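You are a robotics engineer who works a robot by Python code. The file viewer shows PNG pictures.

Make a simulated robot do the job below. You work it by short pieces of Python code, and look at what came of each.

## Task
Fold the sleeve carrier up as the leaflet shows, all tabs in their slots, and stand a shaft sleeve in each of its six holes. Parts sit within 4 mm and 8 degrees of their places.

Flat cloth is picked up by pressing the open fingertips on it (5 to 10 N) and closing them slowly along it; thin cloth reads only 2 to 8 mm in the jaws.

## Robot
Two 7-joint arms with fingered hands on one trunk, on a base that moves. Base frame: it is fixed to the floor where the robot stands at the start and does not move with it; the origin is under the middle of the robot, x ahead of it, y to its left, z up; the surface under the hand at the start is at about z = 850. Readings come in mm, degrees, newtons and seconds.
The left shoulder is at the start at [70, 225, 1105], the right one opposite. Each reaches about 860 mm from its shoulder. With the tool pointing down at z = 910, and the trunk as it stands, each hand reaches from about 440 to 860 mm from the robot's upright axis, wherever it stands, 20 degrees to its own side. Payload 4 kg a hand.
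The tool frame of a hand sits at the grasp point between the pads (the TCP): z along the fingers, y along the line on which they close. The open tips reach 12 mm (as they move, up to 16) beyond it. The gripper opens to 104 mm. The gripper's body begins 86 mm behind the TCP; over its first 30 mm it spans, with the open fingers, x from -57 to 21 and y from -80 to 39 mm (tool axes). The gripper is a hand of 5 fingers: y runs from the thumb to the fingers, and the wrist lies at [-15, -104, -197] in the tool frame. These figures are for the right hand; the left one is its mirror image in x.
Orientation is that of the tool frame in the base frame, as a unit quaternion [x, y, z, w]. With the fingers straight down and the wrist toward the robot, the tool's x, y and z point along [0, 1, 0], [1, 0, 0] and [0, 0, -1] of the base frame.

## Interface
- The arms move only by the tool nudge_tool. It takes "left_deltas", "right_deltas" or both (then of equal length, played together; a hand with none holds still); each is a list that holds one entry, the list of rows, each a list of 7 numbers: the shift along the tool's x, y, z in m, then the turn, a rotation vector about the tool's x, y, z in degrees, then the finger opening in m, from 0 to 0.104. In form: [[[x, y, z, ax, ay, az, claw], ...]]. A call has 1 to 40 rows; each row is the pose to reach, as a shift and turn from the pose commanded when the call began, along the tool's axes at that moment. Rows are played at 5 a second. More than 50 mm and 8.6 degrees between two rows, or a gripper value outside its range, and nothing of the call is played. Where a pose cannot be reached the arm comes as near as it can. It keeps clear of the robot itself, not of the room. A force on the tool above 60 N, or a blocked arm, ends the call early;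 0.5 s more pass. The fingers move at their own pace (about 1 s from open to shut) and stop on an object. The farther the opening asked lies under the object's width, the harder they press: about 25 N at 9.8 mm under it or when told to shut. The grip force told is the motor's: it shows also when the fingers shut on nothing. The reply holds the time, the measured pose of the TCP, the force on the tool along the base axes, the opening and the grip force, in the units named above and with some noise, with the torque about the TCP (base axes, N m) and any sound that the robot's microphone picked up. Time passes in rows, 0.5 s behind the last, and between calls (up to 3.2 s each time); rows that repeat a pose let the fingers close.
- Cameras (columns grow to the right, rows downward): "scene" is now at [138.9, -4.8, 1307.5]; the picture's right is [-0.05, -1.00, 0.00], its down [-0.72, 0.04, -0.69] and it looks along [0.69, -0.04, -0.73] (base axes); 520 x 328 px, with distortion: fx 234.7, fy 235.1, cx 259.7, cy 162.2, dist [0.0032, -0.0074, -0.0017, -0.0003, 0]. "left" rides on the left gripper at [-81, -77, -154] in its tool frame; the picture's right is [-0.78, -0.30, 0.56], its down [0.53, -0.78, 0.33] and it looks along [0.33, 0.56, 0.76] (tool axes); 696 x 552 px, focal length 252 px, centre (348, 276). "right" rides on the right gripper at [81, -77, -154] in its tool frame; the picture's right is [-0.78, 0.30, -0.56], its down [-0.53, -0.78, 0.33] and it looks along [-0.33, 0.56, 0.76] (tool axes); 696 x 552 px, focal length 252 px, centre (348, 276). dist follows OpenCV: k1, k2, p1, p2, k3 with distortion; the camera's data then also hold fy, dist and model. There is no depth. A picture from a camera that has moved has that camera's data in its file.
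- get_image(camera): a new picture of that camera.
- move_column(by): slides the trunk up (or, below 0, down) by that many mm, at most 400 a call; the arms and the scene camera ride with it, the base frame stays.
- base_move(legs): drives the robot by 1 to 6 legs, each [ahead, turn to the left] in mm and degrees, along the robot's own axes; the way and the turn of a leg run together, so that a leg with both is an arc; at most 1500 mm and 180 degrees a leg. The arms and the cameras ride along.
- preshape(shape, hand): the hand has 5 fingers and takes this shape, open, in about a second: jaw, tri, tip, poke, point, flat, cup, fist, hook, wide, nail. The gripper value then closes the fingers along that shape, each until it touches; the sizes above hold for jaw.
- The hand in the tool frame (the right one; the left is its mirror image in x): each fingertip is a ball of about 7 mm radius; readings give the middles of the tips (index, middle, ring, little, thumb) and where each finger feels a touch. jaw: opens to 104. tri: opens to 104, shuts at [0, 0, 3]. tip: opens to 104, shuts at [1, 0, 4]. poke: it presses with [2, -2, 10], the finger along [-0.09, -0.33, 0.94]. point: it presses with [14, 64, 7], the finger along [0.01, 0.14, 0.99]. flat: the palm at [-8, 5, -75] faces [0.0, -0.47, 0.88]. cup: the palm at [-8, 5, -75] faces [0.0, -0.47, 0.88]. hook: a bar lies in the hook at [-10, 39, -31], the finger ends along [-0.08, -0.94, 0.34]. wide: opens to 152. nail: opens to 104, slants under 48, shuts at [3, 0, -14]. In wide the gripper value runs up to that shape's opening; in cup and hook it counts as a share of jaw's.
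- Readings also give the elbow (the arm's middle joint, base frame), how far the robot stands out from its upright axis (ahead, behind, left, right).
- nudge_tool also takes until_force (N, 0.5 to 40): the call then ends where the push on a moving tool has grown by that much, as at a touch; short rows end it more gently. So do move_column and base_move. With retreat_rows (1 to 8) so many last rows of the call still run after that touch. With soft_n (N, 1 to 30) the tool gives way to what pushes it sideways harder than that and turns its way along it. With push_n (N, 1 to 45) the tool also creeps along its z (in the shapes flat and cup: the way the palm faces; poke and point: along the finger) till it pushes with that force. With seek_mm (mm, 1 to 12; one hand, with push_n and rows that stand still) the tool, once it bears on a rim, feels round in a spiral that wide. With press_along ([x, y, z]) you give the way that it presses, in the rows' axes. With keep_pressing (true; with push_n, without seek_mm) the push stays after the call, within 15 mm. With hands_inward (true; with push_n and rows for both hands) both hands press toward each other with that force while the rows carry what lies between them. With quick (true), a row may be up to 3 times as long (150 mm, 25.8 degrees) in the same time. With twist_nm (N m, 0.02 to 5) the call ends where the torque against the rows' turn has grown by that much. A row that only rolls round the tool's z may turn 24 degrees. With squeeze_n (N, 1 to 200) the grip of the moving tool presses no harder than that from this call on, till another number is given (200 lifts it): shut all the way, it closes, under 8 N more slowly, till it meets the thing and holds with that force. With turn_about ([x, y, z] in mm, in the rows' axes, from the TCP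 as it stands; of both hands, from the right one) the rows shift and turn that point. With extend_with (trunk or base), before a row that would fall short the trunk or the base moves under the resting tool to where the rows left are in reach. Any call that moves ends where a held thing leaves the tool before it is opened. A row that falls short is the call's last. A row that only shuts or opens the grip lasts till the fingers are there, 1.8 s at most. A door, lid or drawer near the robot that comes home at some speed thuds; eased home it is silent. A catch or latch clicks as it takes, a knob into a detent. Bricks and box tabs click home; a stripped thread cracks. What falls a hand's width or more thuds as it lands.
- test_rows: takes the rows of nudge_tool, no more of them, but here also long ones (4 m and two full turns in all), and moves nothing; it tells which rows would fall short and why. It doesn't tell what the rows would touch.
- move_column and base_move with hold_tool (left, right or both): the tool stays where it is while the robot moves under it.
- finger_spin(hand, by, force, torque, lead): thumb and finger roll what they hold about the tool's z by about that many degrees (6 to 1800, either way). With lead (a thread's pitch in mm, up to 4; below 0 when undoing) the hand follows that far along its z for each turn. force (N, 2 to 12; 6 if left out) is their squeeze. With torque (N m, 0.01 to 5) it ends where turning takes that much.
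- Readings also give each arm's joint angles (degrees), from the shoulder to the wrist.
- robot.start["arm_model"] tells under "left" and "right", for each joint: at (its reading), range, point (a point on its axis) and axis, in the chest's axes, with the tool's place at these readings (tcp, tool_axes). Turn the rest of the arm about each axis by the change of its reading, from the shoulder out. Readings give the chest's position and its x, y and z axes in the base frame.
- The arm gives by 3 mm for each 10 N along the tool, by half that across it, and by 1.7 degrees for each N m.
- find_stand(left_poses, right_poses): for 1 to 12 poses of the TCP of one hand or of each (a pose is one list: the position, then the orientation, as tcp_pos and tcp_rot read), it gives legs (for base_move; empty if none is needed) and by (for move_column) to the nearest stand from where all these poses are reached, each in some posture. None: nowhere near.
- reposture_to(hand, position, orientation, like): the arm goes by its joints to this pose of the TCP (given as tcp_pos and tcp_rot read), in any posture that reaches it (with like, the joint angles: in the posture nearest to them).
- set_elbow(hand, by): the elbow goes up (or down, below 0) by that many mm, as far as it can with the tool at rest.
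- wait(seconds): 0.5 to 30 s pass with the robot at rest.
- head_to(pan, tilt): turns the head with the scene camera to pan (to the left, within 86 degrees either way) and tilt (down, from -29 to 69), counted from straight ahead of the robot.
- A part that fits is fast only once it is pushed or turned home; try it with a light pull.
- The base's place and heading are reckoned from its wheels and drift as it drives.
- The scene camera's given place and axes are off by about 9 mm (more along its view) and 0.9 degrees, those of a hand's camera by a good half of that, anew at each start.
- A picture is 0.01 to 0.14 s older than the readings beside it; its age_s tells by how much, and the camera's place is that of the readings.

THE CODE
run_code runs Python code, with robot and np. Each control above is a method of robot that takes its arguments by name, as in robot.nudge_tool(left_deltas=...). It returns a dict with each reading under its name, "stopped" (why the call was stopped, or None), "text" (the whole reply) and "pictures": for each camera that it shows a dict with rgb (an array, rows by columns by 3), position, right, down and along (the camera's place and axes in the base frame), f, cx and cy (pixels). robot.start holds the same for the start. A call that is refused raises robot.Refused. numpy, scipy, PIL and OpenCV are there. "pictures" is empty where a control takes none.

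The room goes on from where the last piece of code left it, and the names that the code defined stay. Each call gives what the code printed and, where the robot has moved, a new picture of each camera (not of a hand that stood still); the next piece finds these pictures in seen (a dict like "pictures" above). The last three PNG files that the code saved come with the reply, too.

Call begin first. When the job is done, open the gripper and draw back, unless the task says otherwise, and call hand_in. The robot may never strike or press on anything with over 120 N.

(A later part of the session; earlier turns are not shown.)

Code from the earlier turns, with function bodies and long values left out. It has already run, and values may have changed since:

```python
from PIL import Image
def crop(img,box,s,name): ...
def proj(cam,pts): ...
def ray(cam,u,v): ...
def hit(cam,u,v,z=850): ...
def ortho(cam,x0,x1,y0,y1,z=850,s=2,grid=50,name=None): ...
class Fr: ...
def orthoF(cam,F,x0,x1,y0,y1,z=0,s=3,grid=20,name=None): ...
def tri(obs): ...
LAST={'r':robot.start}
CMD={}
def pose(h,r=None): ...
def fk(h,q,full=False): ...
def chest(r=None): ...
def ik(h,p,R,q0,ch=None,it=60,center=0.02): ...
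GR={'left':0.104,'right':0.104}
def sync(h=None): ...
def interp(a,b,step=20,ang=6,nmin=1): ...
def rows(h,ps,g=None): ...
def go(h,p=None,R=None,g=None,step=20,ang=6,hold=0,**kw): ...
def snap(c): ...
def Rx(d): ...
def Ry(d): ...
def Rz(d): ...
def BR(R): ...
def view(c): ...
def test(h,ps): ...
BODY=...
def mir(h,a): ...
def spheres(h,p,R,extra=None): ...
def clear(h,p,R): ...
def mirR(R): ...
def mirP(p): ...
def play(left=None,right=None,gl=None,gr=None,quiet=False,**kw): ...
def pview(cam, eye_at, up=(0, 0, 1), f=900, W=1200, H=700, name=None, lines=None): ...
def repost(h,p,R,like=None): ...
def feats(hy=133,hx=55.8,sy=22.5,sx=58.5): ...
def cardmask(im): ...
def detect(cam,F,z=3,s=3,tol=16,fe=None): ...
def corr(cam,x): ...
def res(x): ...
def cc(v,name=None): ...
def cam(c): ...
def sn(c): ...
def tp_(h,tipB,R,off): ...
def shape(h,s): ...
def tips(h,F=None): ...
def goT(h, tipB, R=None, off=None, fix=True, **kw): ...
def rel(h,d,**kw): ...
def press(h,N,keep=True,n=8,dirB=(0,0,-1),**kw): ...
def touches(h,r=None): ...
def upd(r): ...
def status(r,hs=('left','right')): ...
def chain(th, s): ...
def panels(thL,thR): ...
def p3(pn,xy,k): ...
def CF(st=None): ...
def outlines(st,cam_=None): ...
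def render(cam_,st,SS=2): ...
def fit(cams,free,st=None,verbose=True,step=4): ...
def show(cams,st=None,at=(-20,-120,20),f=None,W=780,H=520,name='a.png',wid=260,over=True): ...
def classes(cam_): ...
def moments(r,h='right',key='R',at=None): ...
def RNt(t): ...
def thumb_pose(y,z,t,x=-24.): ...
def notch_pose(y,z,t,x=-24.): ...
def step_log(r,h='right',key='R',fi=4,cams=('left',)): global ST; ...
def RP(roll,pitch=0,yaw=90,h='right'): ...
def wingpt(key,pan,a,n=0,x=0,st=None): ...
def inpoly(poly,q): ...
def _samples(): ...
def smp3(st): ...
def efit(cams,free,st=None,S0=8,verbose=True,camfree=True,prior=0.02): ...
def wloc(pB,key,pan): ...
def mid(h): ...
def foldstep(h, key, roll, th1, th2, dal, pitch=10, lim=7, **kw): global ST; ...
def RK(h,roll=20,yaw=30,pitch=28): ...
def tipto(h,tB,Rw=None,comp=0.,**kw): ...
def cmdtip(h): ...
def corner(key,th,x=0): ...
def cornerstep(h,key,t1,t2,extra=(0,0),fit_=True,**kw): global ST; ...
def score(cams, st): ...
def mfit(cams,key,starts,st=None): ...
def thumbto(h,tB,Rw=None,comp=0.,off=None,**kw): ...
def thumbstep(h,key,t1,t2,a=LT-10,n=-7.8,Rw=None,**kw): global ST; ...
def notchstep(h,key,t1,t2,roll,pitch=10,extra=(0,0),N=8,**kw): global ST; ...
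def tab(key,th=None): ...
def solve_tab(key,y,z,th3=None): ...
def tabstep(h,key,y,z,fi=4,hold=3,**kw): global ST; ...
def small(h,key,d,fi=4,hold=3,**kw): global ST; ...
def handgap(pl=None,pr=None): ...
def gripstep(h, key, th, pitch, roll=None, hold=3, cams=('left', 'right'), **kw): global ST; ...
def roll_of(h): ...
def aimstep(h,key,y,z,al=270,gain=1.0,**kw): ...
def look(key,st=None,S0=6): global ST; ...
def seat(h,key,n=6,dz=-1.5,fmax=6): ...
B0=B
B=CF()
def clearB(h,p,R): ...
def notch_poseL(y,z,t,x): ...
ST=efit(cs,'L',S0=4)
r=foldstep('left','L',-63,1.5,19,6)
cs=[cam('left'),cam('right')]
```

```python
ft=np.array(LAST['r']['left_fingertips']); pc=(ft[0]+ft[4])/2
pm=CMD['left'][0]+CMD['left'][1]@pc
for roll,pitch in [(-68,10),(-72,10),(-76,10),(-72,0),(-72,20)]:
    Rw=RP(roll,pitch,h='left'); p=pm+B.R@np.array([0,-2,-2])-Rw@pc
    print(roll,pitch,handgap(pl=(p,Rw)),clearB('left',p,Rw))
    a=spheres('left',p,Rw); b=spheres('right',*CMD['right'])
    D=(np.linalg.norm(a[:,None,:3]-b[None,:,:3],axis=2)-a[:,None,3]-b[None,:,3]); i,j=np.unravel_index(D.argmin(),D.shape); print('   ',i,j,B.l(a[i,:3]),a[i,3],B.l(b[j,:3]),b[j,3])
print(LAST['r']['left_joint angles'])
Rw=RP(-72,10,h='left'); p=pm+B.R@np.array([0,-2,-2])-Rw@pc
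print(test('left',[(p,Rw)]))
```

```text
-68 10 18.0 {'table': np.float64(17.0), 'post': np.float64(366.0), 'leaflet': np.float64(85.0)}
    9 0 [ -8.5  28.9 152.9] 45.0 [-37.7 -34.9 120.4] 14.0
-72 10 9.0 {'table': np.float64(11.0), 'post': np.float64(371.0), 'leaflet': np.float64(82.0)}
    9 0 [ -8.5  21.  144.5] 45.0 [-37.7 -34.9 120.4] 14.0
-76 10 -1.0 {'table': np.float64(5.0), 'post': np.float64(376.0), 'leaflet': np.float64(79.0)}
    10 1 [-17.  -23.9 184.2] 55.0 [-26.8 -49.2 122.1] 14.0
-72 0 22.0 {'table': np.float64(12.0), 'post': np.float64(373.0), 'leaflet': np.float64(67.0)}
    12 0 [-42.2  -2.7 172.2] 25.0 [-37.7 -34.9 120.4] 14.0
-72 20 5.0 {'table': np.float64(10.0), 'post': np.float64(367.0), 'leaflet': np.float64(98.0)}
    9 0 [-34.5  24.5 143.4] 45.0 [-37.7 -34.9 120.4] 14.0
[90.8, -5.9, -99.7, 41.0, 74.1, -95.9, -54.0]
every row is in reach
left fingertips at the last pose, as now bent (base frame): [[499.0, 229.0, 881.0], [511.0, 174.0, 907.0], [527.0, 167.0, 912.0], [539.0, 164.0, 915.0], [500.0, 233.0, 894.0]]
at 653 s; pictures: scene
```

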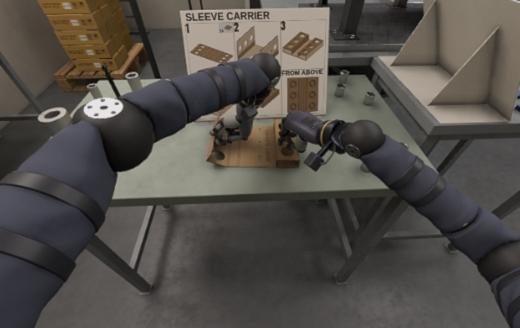

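```python
r=foldstep('left','L',-66,1.0,13,3)
print(LAST['r']['left_joint angles'], handgap(), clearB('left',*CMD['left']))
cs=[cam('left'),cam('right')]
show(cs,at=(-20,120,20),name='a.png')
```

```text
l tcp [  2.6 143.   32.1] err [ 0.6 -1.2  1.4] 0.4 F [ 1.1 -3.   2.3] w 5.7 gf 18.9 idx [ -1.3 143.3  26.6] th [ -0.  148.   37.8] touch [[-1.3, 147.1, 29.2], None, None, None, [-0.3, 143.5, 36.5]]
  roll -66 c [ 0.9  1.5 -0.4] angles [  0.1  16.8 115.3] alpha 132 idx [-3.3 17.3  6.3] th [-2.  22.5 -4.8] Tq [-110.    9.   20.]
[89.4, -7.7, -100.3, 39.1, 71.4, -96.9, -54.3] 23.0 {'table': np.float64(15.0), 'post': np.float64(361.0), 'leaflet': np.float64(85.0)}
at 655 s; pictures: scene, left, a.png
```

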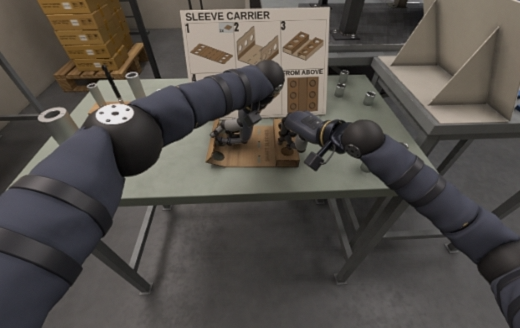

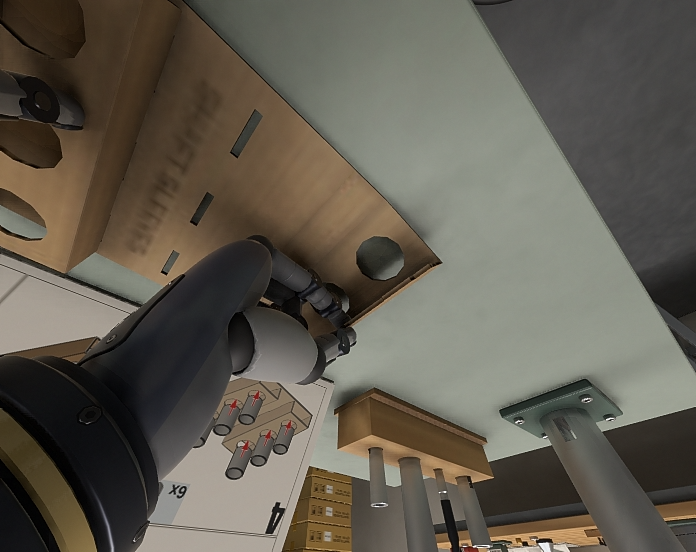

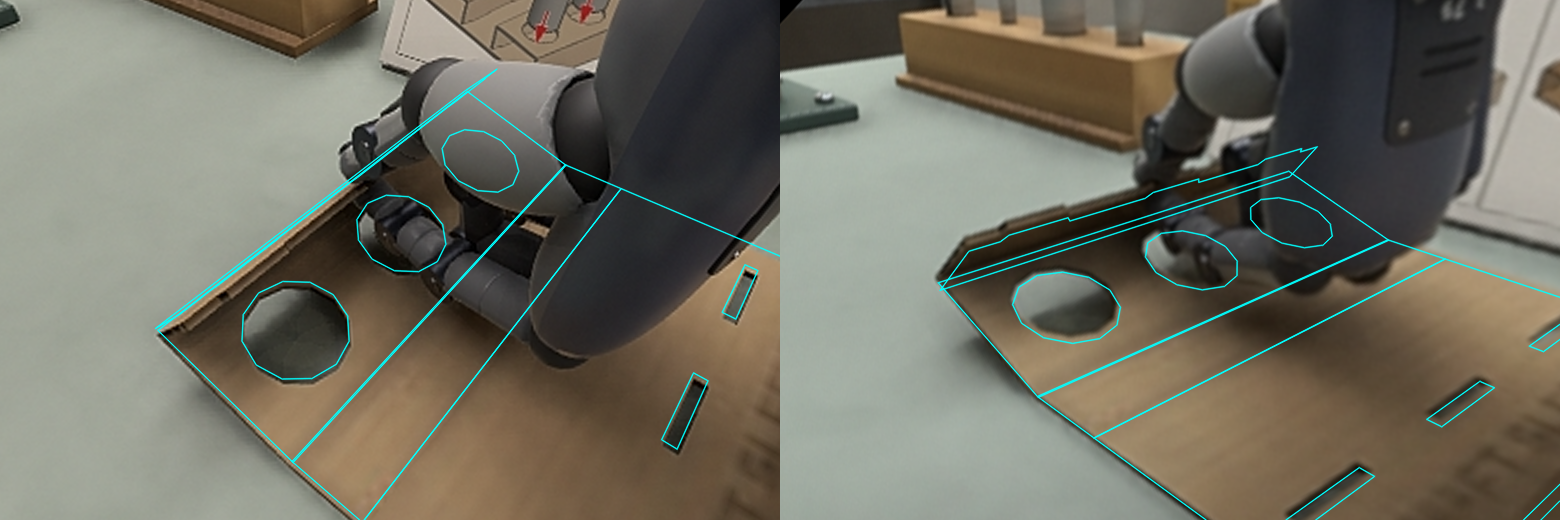

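```python
st0=dict(ST); st0['c']=np.array([1.2,-0.5,-0.6])
ST=mfit(cs,'L',[(0,14,105),(0,14,112),(1,13,118),(0,16,108),(2,12,110)],st0)
print(ST, wloc(tips('left')[0],'L',2), wloc(tips('left')[4],'L',2))
show(cs,at=(-50,140,25),name='a.png',wid=150)
show(cs,at=(-50,140,25),name='b.png',wid=150,over=False)
```

```text
[(79, array([  0.5,  15.1, 125. ])), (76, array([ -0. ,  16.5, 115.2])), (76, array([  0.1,  16.3, 115.2]))]
efit c [ 0.9  1.5 -0.4] L [  0.4  15.7 124.9] R [88.  92.  89.5] | tipL [139.6  32.5] tipR [-22.2   3.5] n [267, 229] rms 0.48 dcam [np.float64(0.9), np.float64(0.7)]
{'c': array([ 0.9,  1.5, -0.4]), 'L': array([  0.4,  15.7, 124.9]), 'R': array([88. , 92. , 89.5])} [-3.3 18.6  3.2] [-2.1 22.  -8.5]
at 655 s; pictures: a.png, b.png
```

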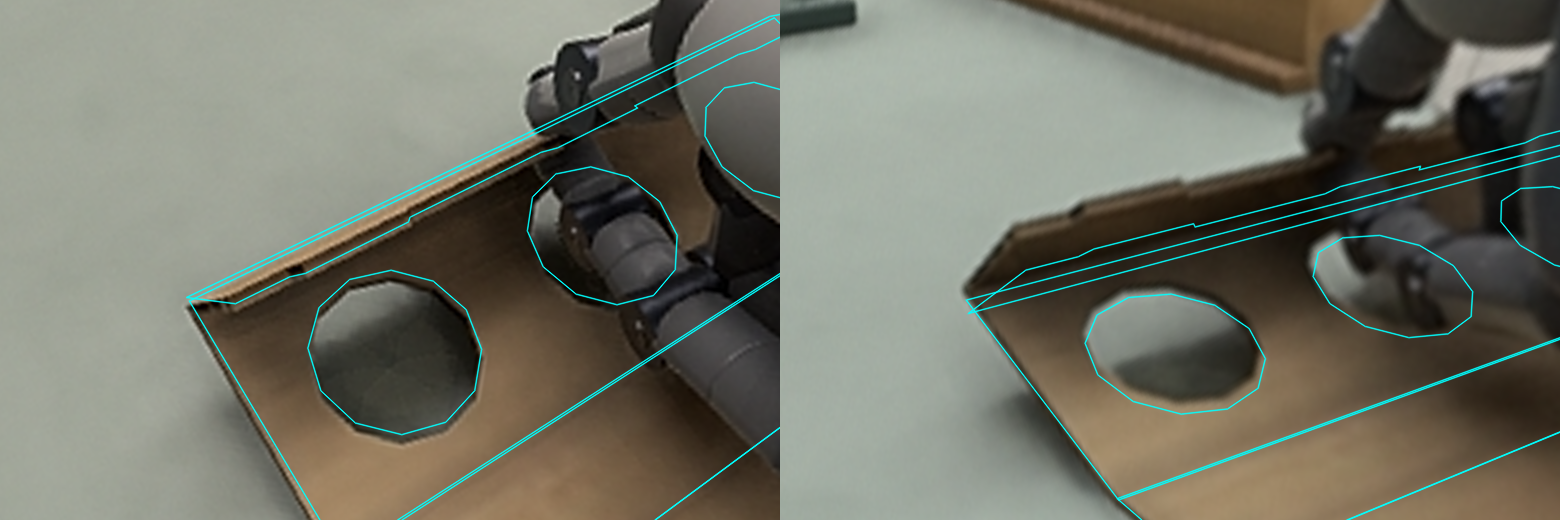

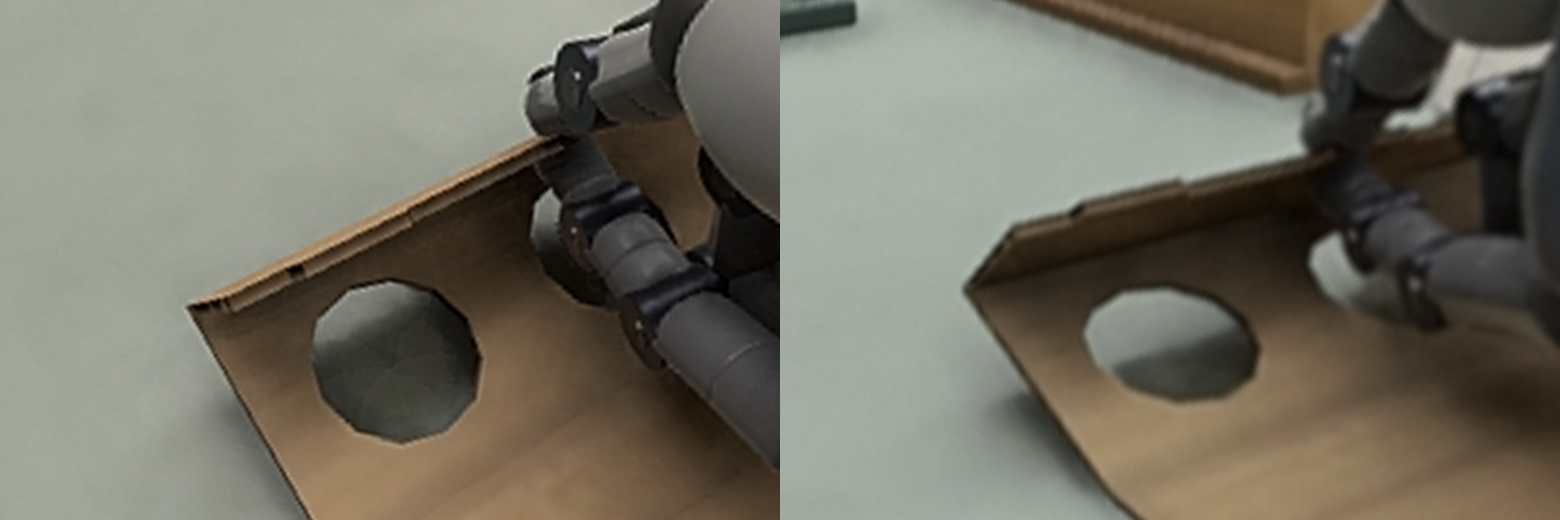

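```python
ST['L']=np.array([0.4,15.5,114.]); ST['c']=np.array([1.0,0.3,-0.5])
r=foldstep('left','L',-55,1.0,24,-10)
r=foldstep('left','L',-44,2.0,32,-11)
cs=[cam('left'),cam('right')]
show(efit.cams,at=(-20,120,30),name='a.png')
```

```text
l tcp [  1.8 142.8  44.3] err [ 0.  -0.4  1.7] 0.4 F [-0.1 -2.9 -0.3] w 7.3 gf 18.7 idx [ -0.9 141.7  38.9] th [ -0.4 147.2  48.3] touch [[-0.8, 145.4, 41.4], None, None, None, [-0.2, 143.0, 47.3]]
  roll -55 c [ 1.7  1.4 -0.5] angles [-0.4 28.6 98.6] alpha 127 idx [-3.8 16.7  4.3] th [-3.3 20.9 -5.8] Tq [-81.   4.  10.]
l tcp [  1.9 141.5  51.6] err [ 0.5 -1.9  0.2] 0.3 F [-0.6 -2.9 -0. ] w 6.6 gf 19.3 idx [  0.5 138.2  45.7] th [  1.2 146.7  54.8] touch [[0.3, 142.1, 47.6], None, None, None, [1.5, 142.5, 53.9]]
  roll -44 c [ 1.7  0.9 -0.7] angles [-0.4 35.2 84.8] alpha 120 idx [-2.8 16.9  5.4] th [-2.3 20.6 -6.6] Tq [-79.  14.   0.]
at 659 s; pictures: scene, left, a.png
```

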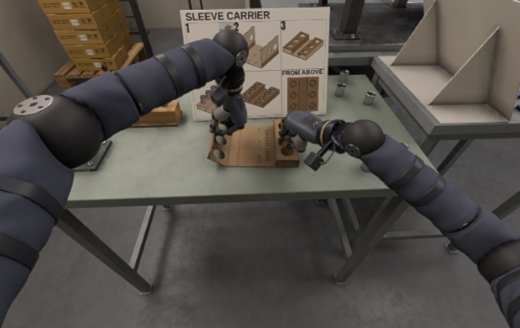

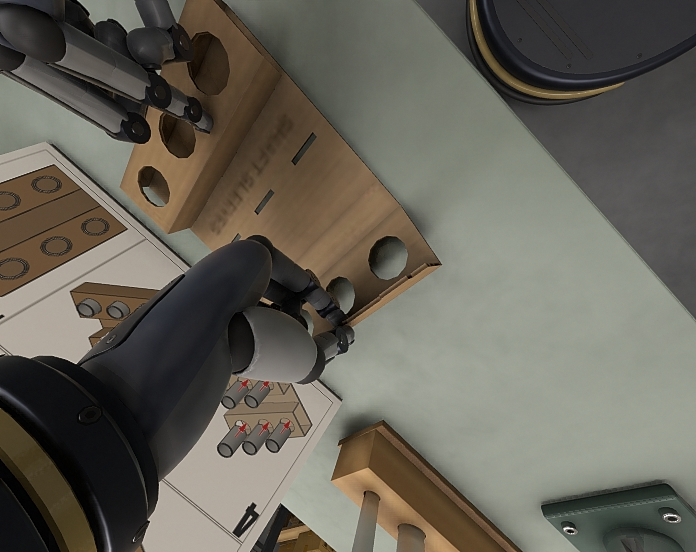

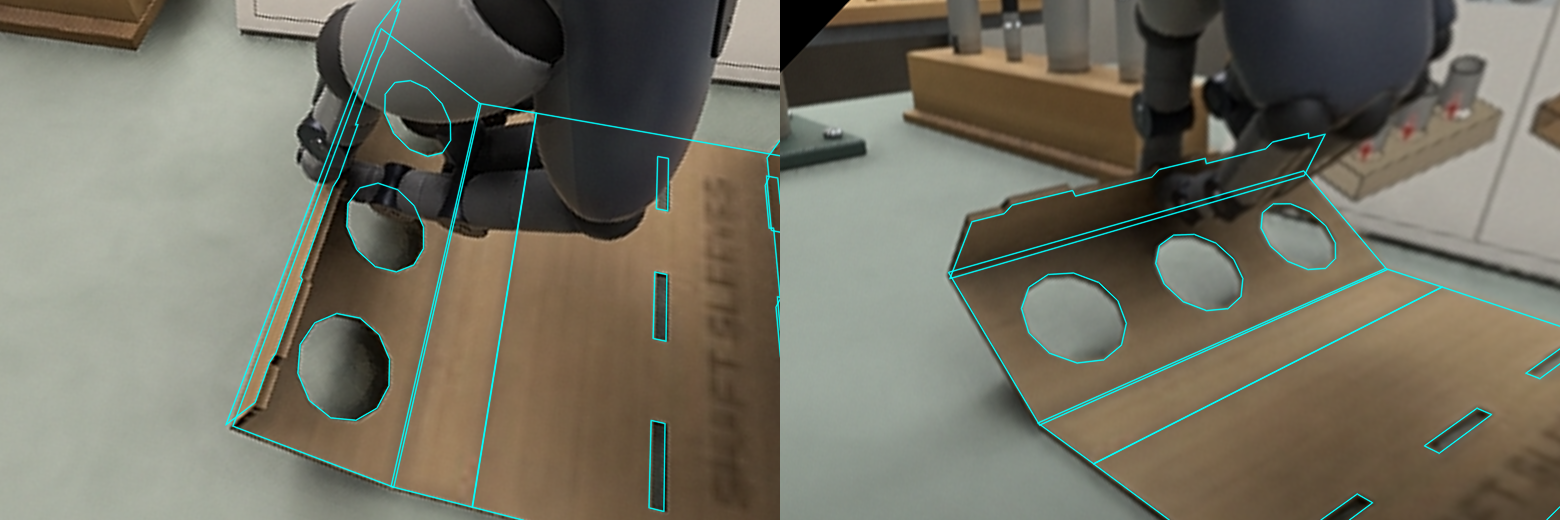

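```python
r=foldstep('left','L',-35,0.5,35,-8)
r=go('left',g=0.018,hold=4)
cm=look('L')
P_,D=chain(ST['L'],1); print(D)
d=np.r_[0,D[2]]
print(wloc(tips('left')[0],'L',2), wloc(tips('left')[4],'L',2))
r=rel('left',d*28,step=4,hold=2)
cm=look('L')
show(cm,at=(-20,120,30),name='a.png')
```

```text
l tcp [ -0.6 143.9  53.2] err [-0.3 -0.8 -0.4] 0.3 F [ 0.9 -1.8  0.2] w 6.6 gf 19.5 idx [ -2.  139.7  47.8] th [ -1.1 148.9  55.3] touch [[-2.2, 143.9, 49.7], None, None, None, [-2.2, 144.1, 53.6]]
  roll -35 c [ 1.6  2.  -0.4] angles [-0.  35.9 78.6] alpha 114 idx [-4.4 17.1  5.6] th [-3.7 20.  -5.9] Tq [-53. -11.   0.]
l tcp [ -0.7 144.8  53.5] err [-0.3  0.1 -0.1] 0.4 F [-0.2 -0.4 -0.4] w 18.9 gf 0.1 idx [  0.8 133.3  41.6] th [ -0.4 160.1  61.3] touch None
   c [ 1.6  2.1 -0.3] angles [-0.4 34.5 77.1] alpha 111.2 tab [141.   58.2]
[[ 1.  -0. ]
 [ 0.8  0.6]
 [-0.4  0.9]]
[-1.6 15.1 15.1] [ -2.9  23.7 -17. ]
l tcp [ -1.2 135.   80. ] err [-0.8  0.5  0.3] 0.4 F [-0.2 -0.1  0.3] w 18.9 gf 0.0 idx [  0.3 123.6  68.1] th [ -0.9 150.4  87.8] touch None
   c [ 1.5  2.4 -0.3] angles [-0.2 34.  77.2] alpha 111.1 tab [141.2  58.1]
at 664 s; pictures: scene, left, a.png
```

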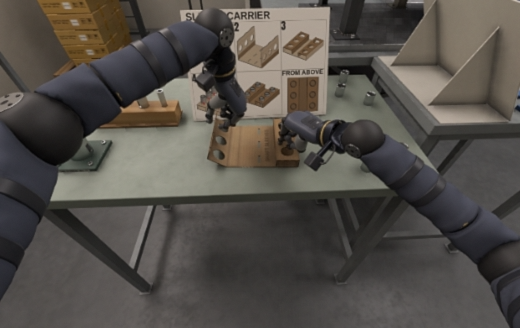

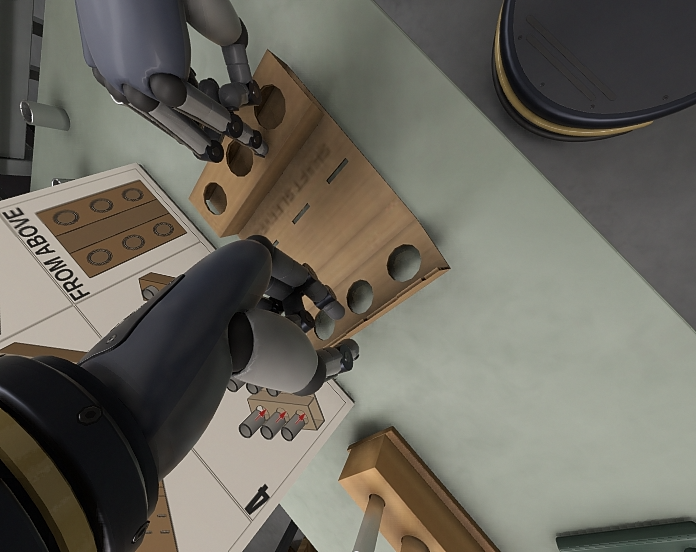

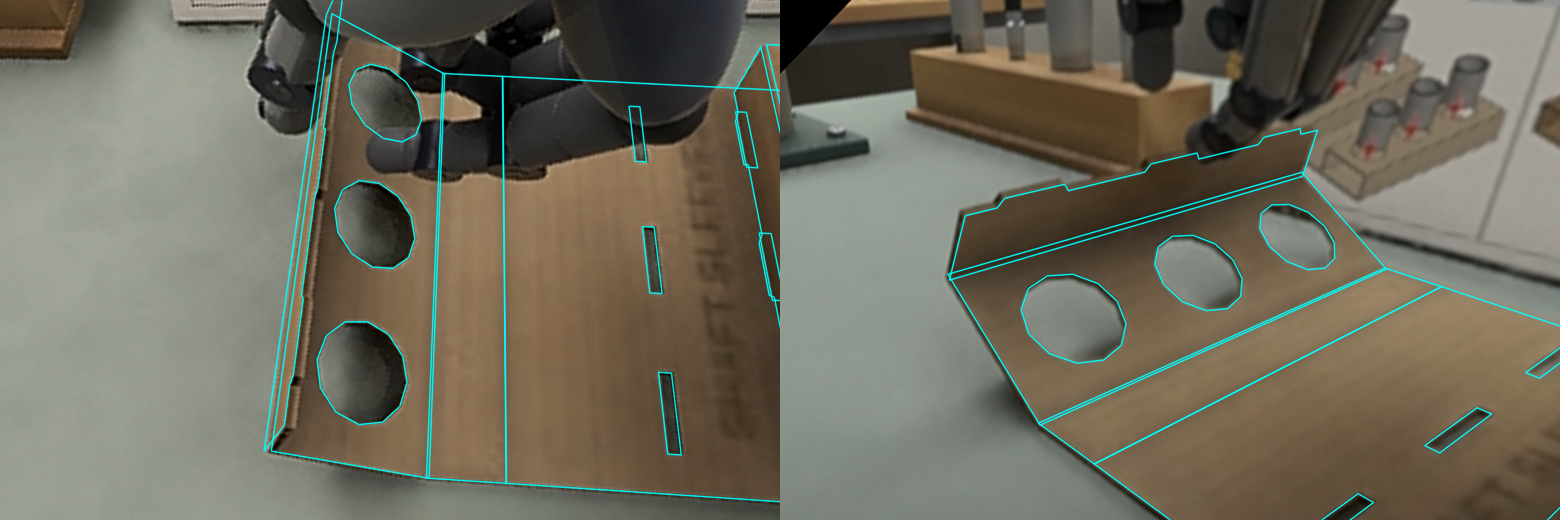

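```python
r=rel('left',[0,15,45],step=15)
Rw=RP(42,10,yaw=70,h='left')
p=B.w([-10,170,135])
print(clearB('left',p,Rw),handgap(pl=(p,Rw)))
print(test('left',interp(CMD['left'],(p,Rw),20,6)))
print(BODY)
```

```text
l tcp [  1.6 148.2 126. ] err [ 1.9 -1.4  1.3] 0.4 F [0.2 0.4 0.2] w 18.9 gf 0.0 idx [  3.  136.7 114.1] th [  1.8 163.5 133.8] touch None
{'table': np.float64(145.0), 'post': np.float64(72.0), 'leaflet': np.float64(165.0)} 222.0
every row is in reach
left fingertips at the last pose, as now bent (base frame): [[494.0, 242.0, 994.0], [477.0, 290.0, 1018.0], [488.0, 305.0, 1019.0], [495.0, 316.0, 1022.0], [479.0, 263.0, 972.0]]
[[   8.   36.  -78.   14.]
 [ -10.   36.  -80.   14.]
 [ -28.   34.  -82.   14.]
 [ -45.   30.  -86.   14.]
 [ -18.    0. -102.   30.]
 [ -40.    0. -102.   18.]
 [   5.    0. -102.   18.]
 [ -18.  -35. -122.   34.]
 [   0.  -45.  -85.   22.]
 [ -15.  -66. -148.   45.]
 [ -15. -104. -197.   55.]
 [  85.  -82. -165.   32.]
 [  45.  -85. -180.   25.]]
at 666 s; pictures: scene, left
```

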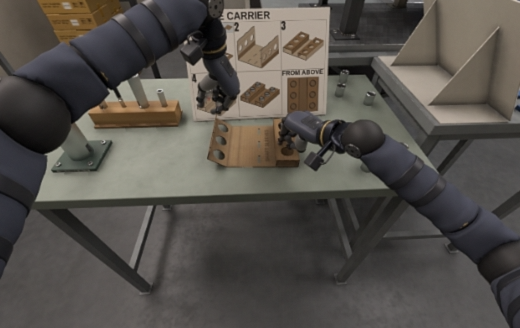

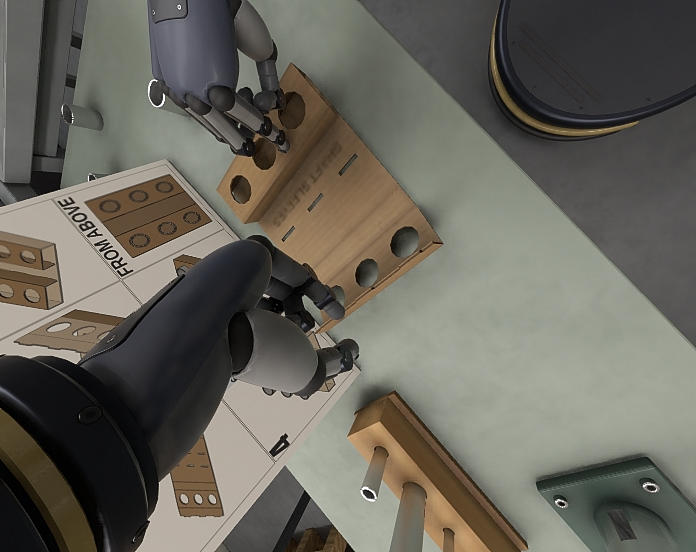

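```python
r=go('left',p,Rw,g=0.085,hold=3)
print(np.array(r['left_fingertips']))
print([k for k in r if k.startswith('left')])
def forearm(h):
    p,R=pose(h); w=p+R@mir(h,np.array([[-15,-104,-197,0.]]))[0,:3]; e=np.array(LAST['r'][h+'_elbow'])
    P=B0.l(np.linspace(w,e,12)); dr=np.maximum(np.hypot(P[:,0]+10,P[:,1]-443)-27,0)
    return B.l(w).round(),B.l(e).round(),(np.hypot(dr,np.maximum(P[:,2]-125,0))-50).min().round()
print(forearm('left'), r['left_joint angles'])
```

```text
l tcp [ -8.8 170.5 135.1] err [1.2 0.5 0.1] 0.4 F [-0.2  0.2 -0.1] w 84.9 gf 0.0 idx [  7.9 135.5 165.3] th [-25.8 201.6  99. ] touch None
[[ -0.6  49.    3.8]
 [  8.4  -4.2 -47.9]
 [ 24.7  -8.  -55.5]
 [ 36.4  -8.4 -62.2]
 [ -0.6 -50.5   3.1]]
['left_tcp_pos', 'left_tcp_rot', 'left_contact_force', 'left_mean force', 'left_ft_torque', 'left_gripper_width', 'left_grip_force', 'left_shape', 'left_fingertips', 'left_joint angles', 'left_elbow', "left joints allow a turn about the tool's z of"]
(array([-65., 374., 208.]), array([-350.,  452.,  123.]), np.float64(74.0)) [58.4, 37.6, -41.3, 75.4, 121.7, -57.5, -54.4]
at 670 s; pictures: scene, left
```

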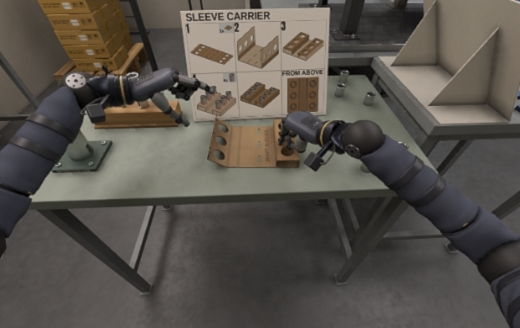

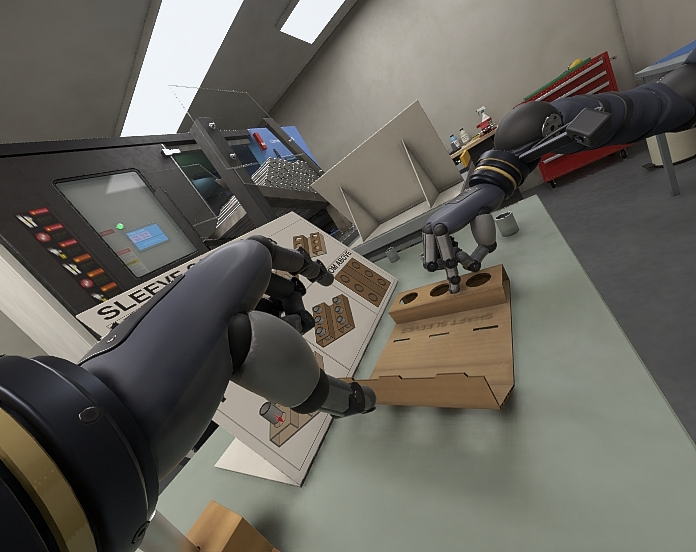

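```python
r=shape('left','jaw')
r=rel('right',[0,0,28],step=7,hold=2)
sync('right')
r=tipto('right',[-27,25,48],step=12,hold=2)
r=tipto('right',[-27,25,13],step=8,hold=2)
r=press('right',15)
print(tips('right'), np.array(LAST['r']['left_fingertips']), GR)
cm=look('L')
show(cm,at=(-20,60,30),name='a.png',wid=330)
```

```text
jaw 100.5 [[-5.8, 56.8, 2.9], [11.2, 51.5, 5.4], [27.5, 52.9, 1.7], [44.3, 45.9, -14.3], [0.8, -58.6, 3.0]]
r tcp [-27.4 -39.2  54.3] err [ 2.  -1.5 -8.3] 0.8 F [-0.1 -0.1 -0.1] w 0.0 gf 0.1 idx [-27.8 -37.   53.2] th [-47.7 -48.8  88.7] touch None
r tcp [-29.1  24.5  49.3] err [-2.5  1.7  0.2] 0.0 F [ 0.2  0.1 -0.3] w 0.0 gf 0.0 idx [-29.5  26.7  48.2] th [-49.4  14.9  83.7] touch None
r tcp [-26.4  26.   14.5] err [0.2 3.2 0.4] 0.0 F [-0.2  0.1  0.4] w 0.0 gf 0.0 idx [-26.8  28.2  13.4] th [-46.7  16.4  48.9] touch None
r tcp [-26.8  24.3  10.5] err [0. 0. 0.] 0.0 F [ 0.3 -0.9 11.9] w 0.0 gf 0.0 idx [-25.3  28.1   8.3] th [-47.4  14.   45.7] touch [[-23.2, 33.3, 2.1], None, None, None, [-74.9, -22.0, 28.0]]
  tips [-25.3  28.1   8.3]
[[-25.3  28.1   8.3]
 [-39.6   1.4  50.6]
 [-35.2 -15.1  55.9]
 [-30.7 -27.8  60.9]
 [-47.4  14.   45.7]] [[ -5.8  56.8   2.9]
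 [ 11.   59.7   3.4]
 [ 27.7  60.7   0.7]
 [ 43.   57.  -18.7]
 [  0.8 -58.6   3. ]] {'left': 0.1005, 'right': 0.0}
   c [-1.  -0.3 -0.8] angles [ 0.  34.  72.3] alpha 106.3 tab [143.2  59. ]
at 677 s; pictures: scene, right, left, a.png
```

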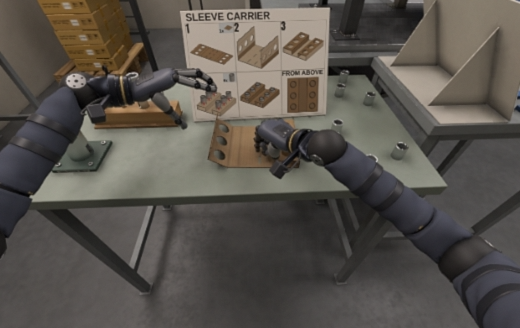

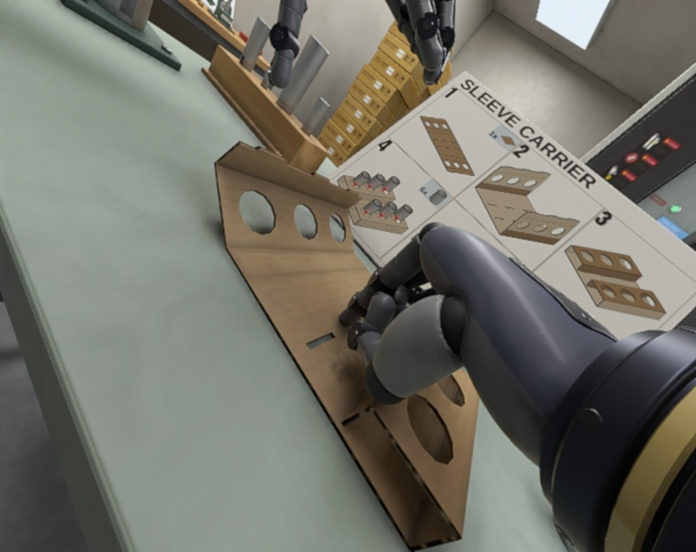

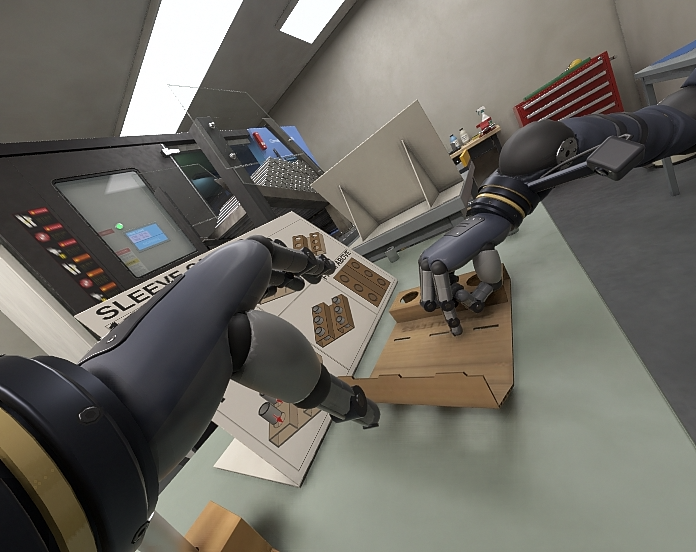

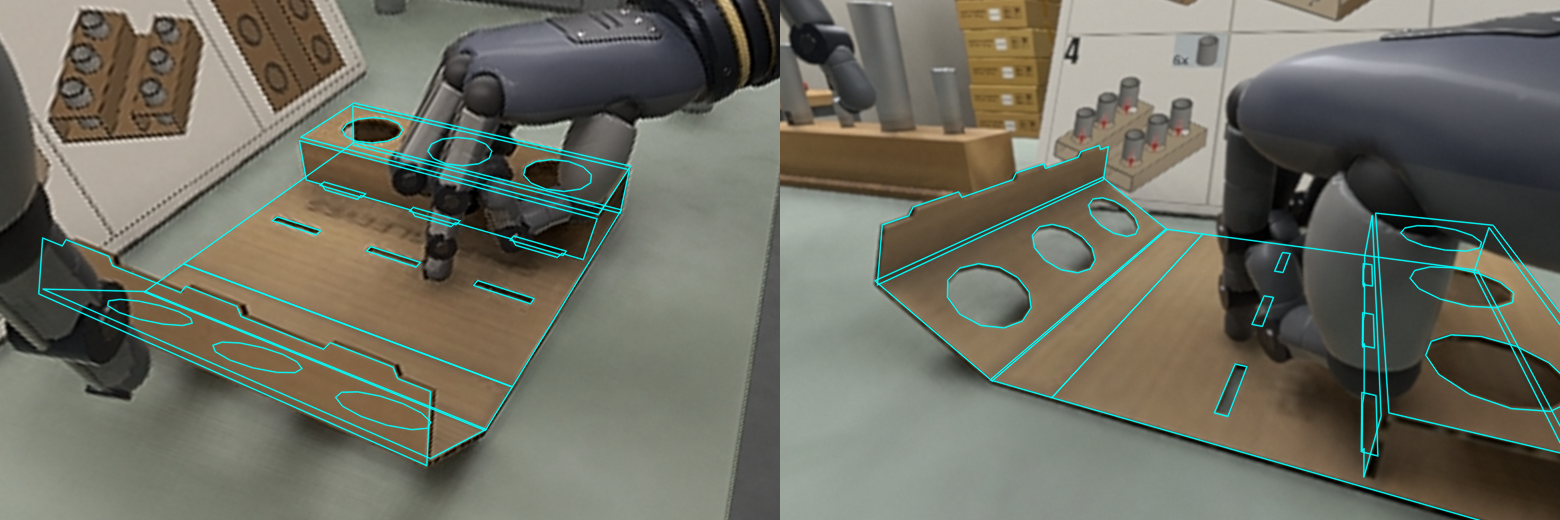

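```python
r=rel('right',[0,0,18],step=6,hold=2)
sync('right')
r=tipto('right',[-30,40,16],step=6,hold=2)
r=press('right',16,n=10)
cm=look('L')
# plan the left thumb path
off=np.array(LAST['r']['left_fingertips'][4]); Rw=CMD['left'][1]
def handpts(h,p,R): return B.l(p+np.array(LAST['r'][h+'_fingertips'])@R.T)
for th,a in [((0,34,77),44),((6,55,77),44),((8,55,77),14),((55,50,77),12)]:
    st=dict(ST,L=np.array(th,float)); t=wingpt('L',1,a,-7.8,-27.5,st); pp=B.w(t)-Rw@off
    print(th,t.round(),clearB('left',pp,Rw),handgap(pl=(pp,Rw)),'corner',wingpt('L',2,0,0,0,st)[1:].round(),'tab',wingpt('L',2,27,0,0,st)[1:].round()); print(handpts('left',pp,Rw).round())
    S=spheres('left',pp,Rw); 
    W=np.array([wingpt('L',2,aa,0,x,st) for aa in (0,14,27) for x in np.arange(-85,86,10)])
    print('   body-wing gap',(np.linalg.norm(B.l(S[:,:3])[:,None]-W[None],axis=2)-S[:,3:]).min().round())
print(B.l(spheres('right',*CMD['right'])[:4,:3]).round())
```

```text
r tcp [-27.4  26.2  19.5] err [-0.6  1.8 -9. ] 0.4 F [-0.1 -0.8  0.1] w 0.0 gf 0.1 idx [-28.9  28.7  16.7] th [-47.8  15.9  54.9] touch None
r tcp [-28.7  34.1  17.7] err [-0.1 -3.3 -1.1] 0.0 F [ 0.2 -0.3  0. ] w 0.0 gf 0.1 idx [-29.7  36.2  14.4] th [-48.9  24.4  52.3] touch None
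r tcp [-29.6  35.   10.3] err [0. 0. 0.] 0.0 F [-1.8 -2.9 12.4] w 0.0 gf 0.0 idx [-29.4  38.1   7.3] th [-50.3  24.9  44.6] touch [[-26.5, 41.8, 2.7], None, None, None, None]
  tips [-29.4  38.1   7.3]
   c [-3.4 -1.5 -0.4] angles [-0.2 34.  72.8] alpha 106.6 tab [143.2  58.7]
(0, 34, 77) [-30. 144.  20.] {'table': np.float64(71.0), 'post': np.float64(105.0), 'leaflet': np.float64(133.0)} 79.0 corner [149.  33.] tab [140.  58.]
[[  3.  65.  98.]
 [ 19.  69.  98.]
 [ 35.  76.  99.]
 [ 44.  97. 109.]
 [-30. 144.  20.]]
   body-wing gap 41.0
(6, 55, 77) [-30. 131.  39.] {'table': np.float64(91.0), 'post': np.float64(120.0), 'leaflet': np.float64(143.0)} 78.0 corner [130.  54.] tab [110.  72.]
[[  3.  52. 117.]
 [ 19.  56. 117.]
 [ 35.  63. 118.]
 [ 44.  84. 128.]
 [-30. 131.  39.]]
   body-wing gap 55.0
(8, 55, 77) [-30. 116.  14.] {'table': np.float64(66.0), 'post': np.float64(132.0), 'leaflet': np.float64(132.0)} 52.0 corner [128.  55.] tab [107.  73.]
[[  3.  37.  92.]
 [ 19.  41.  92.]
 [ 35.  48.  93.]
 [ 44.  69. 103.]
 [-30. 116.  14.]]
   body-wing gap 27.0
(55, 50, 77) [-30.  96.  36.] {'table': np.float64(88.0), 'post': np.float64(153.0), 'leaflet': np.float64(144.0)} 53.0 corner [77. 77.] tab [50. 76.]
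[[  3.  18. 115.]
 [ 19.  22. 115.]
 [ 34.  29. 115.]
 [ 44.  50. 126.]
 [-30.  96.  36.]]
   body-wing gap 53.0
[[-38.  38.  96.]
 [-27.  23.  98.]
 [-18.   8.  99.]
 [-11.  -9. 100.]]
at 682 s; pictures: scene, right
```

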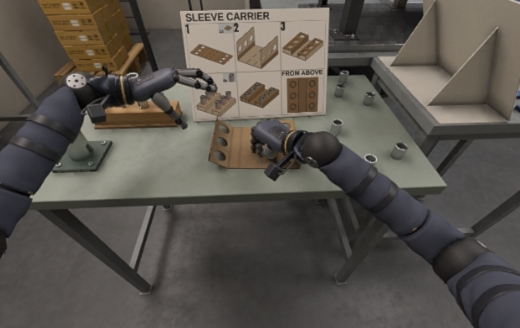

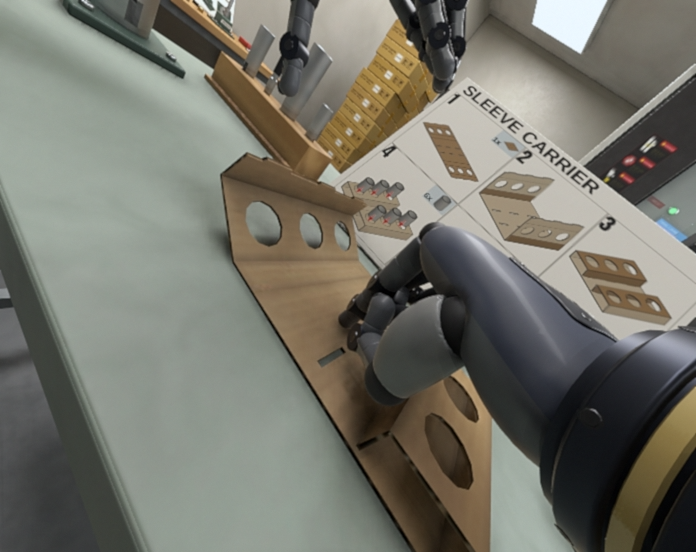

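```python
Rw=RP(46,10,yaw=62,h='left')
r=go('left',R=Rw,g=0.092,hold=2)
XC=-27.5
t=wingpt('L',1,44,-7.8,XC)
r=thumbto('left',t+[0,32,45],step=15,hold=1); print(forearm('left'),clearB('left',*CMD['left']))
r=thumbto('left',t+[0,30,0],step=8,hold=2); print(forearm('left'),clearB('left',*CMD['left']))
cm=look('L')
show(cm,at=(-20,130,30),name='a.png',wid=260)
print(wloc(tips('left')[4],'L',1))
```

```text
l tcp [-10.9 170.3 136.4] err [-0.9  0.3  1.4] 0.1 F [ 0.1 -0.   0.2] w 93.9 gf 0.0 idx [  7.3 136.8 168. ] th [-35.2 197.9  96.5] touch None
l tcp [ -5.4 148.7 104.8] err [0.2 0.6 0.5] 0.1 F [-0.   0.4 -0.3] w 93.9 gf 0.1 idx [ 12.9 115.3 136.5] th [-30.  176.6  65.7] touch None
(array([-75., 352., 164.]), array([-362.,  450.,   93.]), np.float64(74.0)) {'table': np.float64(109.0), 'post': np.float64(71.0), 'leaflet': np.float64(141.0)}
l tcp [ -4.9 143.5  60.5] err [ 0.4 -2.1  2. ] 0.1 F [ 0.1 -0.1 -0.2] w 93.9 gf 0.1 idx [ 13.4 110.1  92.2] th [-29.5 171.4  21.4] touch None
(array([-74., 347., 120.]), array([-368.,  439.,   76.]), np.float64(75.0)) {'table': np.float64(63.0), 'post': np.float64(68.0), 'leaflet': np.float64(118.0)}
   c [-3.3 -1.8 -0.5] angles [-0.5 35.2 74.1] alpha 108.8 tab [141.7  59. ]
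[-27.7  68.2 -22.8]
at 687 s; pictures: scene, left, a.png
```

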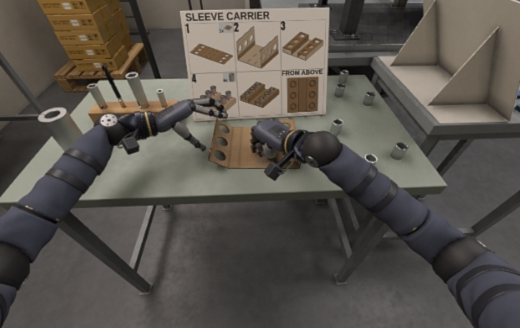

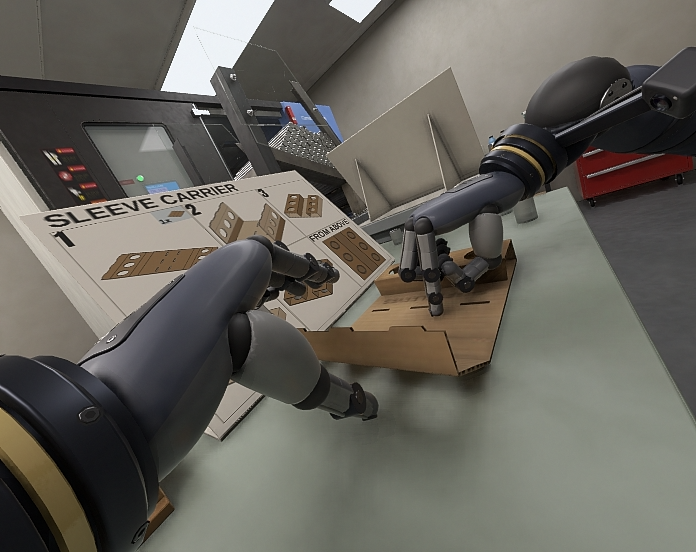

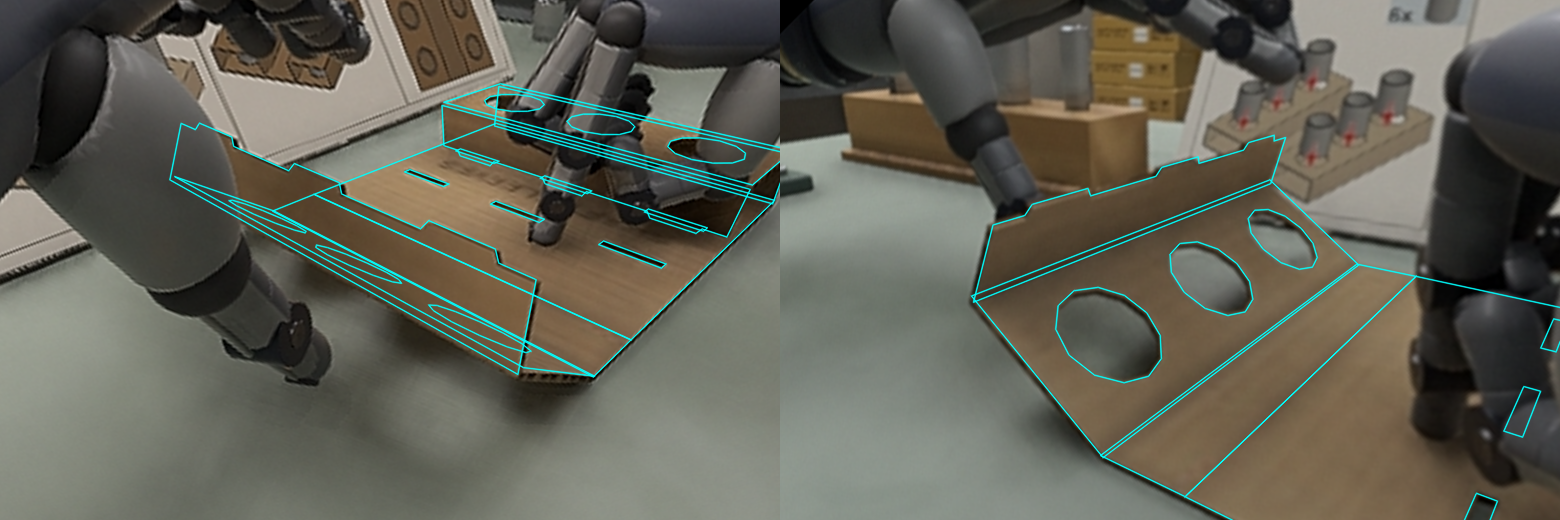

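```python
def moms(h,r,key='L'):
    f=(B.R.T@np.array(r.get(h+'_mean force',r[h+'_contact_force'])))[1:]; t=touches(h); t=t[4] if t and t[4] else None
    if t is None: return
    q=CF().l(B.w(t))[1:]; P_,_=chain(ST[key],1 if key=='L' else -1)
    print('   contact',wloc(np.array(t),key,1),'M',[round(-((q-p)[0]*f[1]-(q-p)[1]*f[0])) for p in P_[:2]])
for y,z in [(152,18),(142,18),(132,18)]:
    r=thumbto('left',[-30,y,z],step=3,hold=3,comp=0.5)
    st=dict(ST); st['L']=ST['L']+[0,6,0]
    cs=[cam('left'),cam('right')]; a=efit(cs,'cL',st,verbose=False,S0=8); b=efit(cs,'cL',ST,verbose=False,S0=8)
    ST=a if score(cs,a)>score(cs,b) else b; print('  ',ST['c'],ST['L'],wloc(tips('left')[4],'L',1)); moms('left',r)
    if np.linalg.norm(r['left_mean force'])>9: break
show(cs,at=(-20,120,30),name='a.png',wid=260)
```

```text
l tcp [ -5.2 125.1  55.7] err [ 0.5 -0.  -0.4] 0.1 F [0.4 0.2 0.1] w 93.9 gf 0.1 idx [13.1 91.7 87.4] th [-29.8 153.   16.6] touch None
   [-3.5 -1.  -0.4] [-0.5 35.  74.1] [-27.3  49.7 -15.5]
l tcp [ -6.3 113.5  60. ] err [-0.6 -0.6  2.7] 0.1 F [-0.2  1.7  0.1] w 96.2 gf 0.1 idx [12.  80.  91.6] th [-30.9 141.5  21. ] touch [None, None, None, None, [-32.7, 143.9, 39.2]]
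   [-3.4 -1.3 -0.3] [ 0.1 42.8 72. ] [-28.4  41.5 -12.2]
   contact [-30.2  55.7  -0.4] M [56, 60]
l tcp [ -5.3 103.5  57.8] err [-0.2 -0.9  2. ] 0.1 F [-0.2  1.6 -0.3] w 93.3 gf 0.1 idx [12.9 70.  89.5] th [-29.8 131.4  18.7] touch [None, None, None, None, [-34.1, 139.9, 43.4]]
   [-3.2 -2.3 -0.4] [ 1.  47.8 70.8] [-27.5  32.1 -11.2]
   contact [-31.9  56.2  -1.3] M [88, 79]
at 693 s; pictures: scene, left, a.png
```

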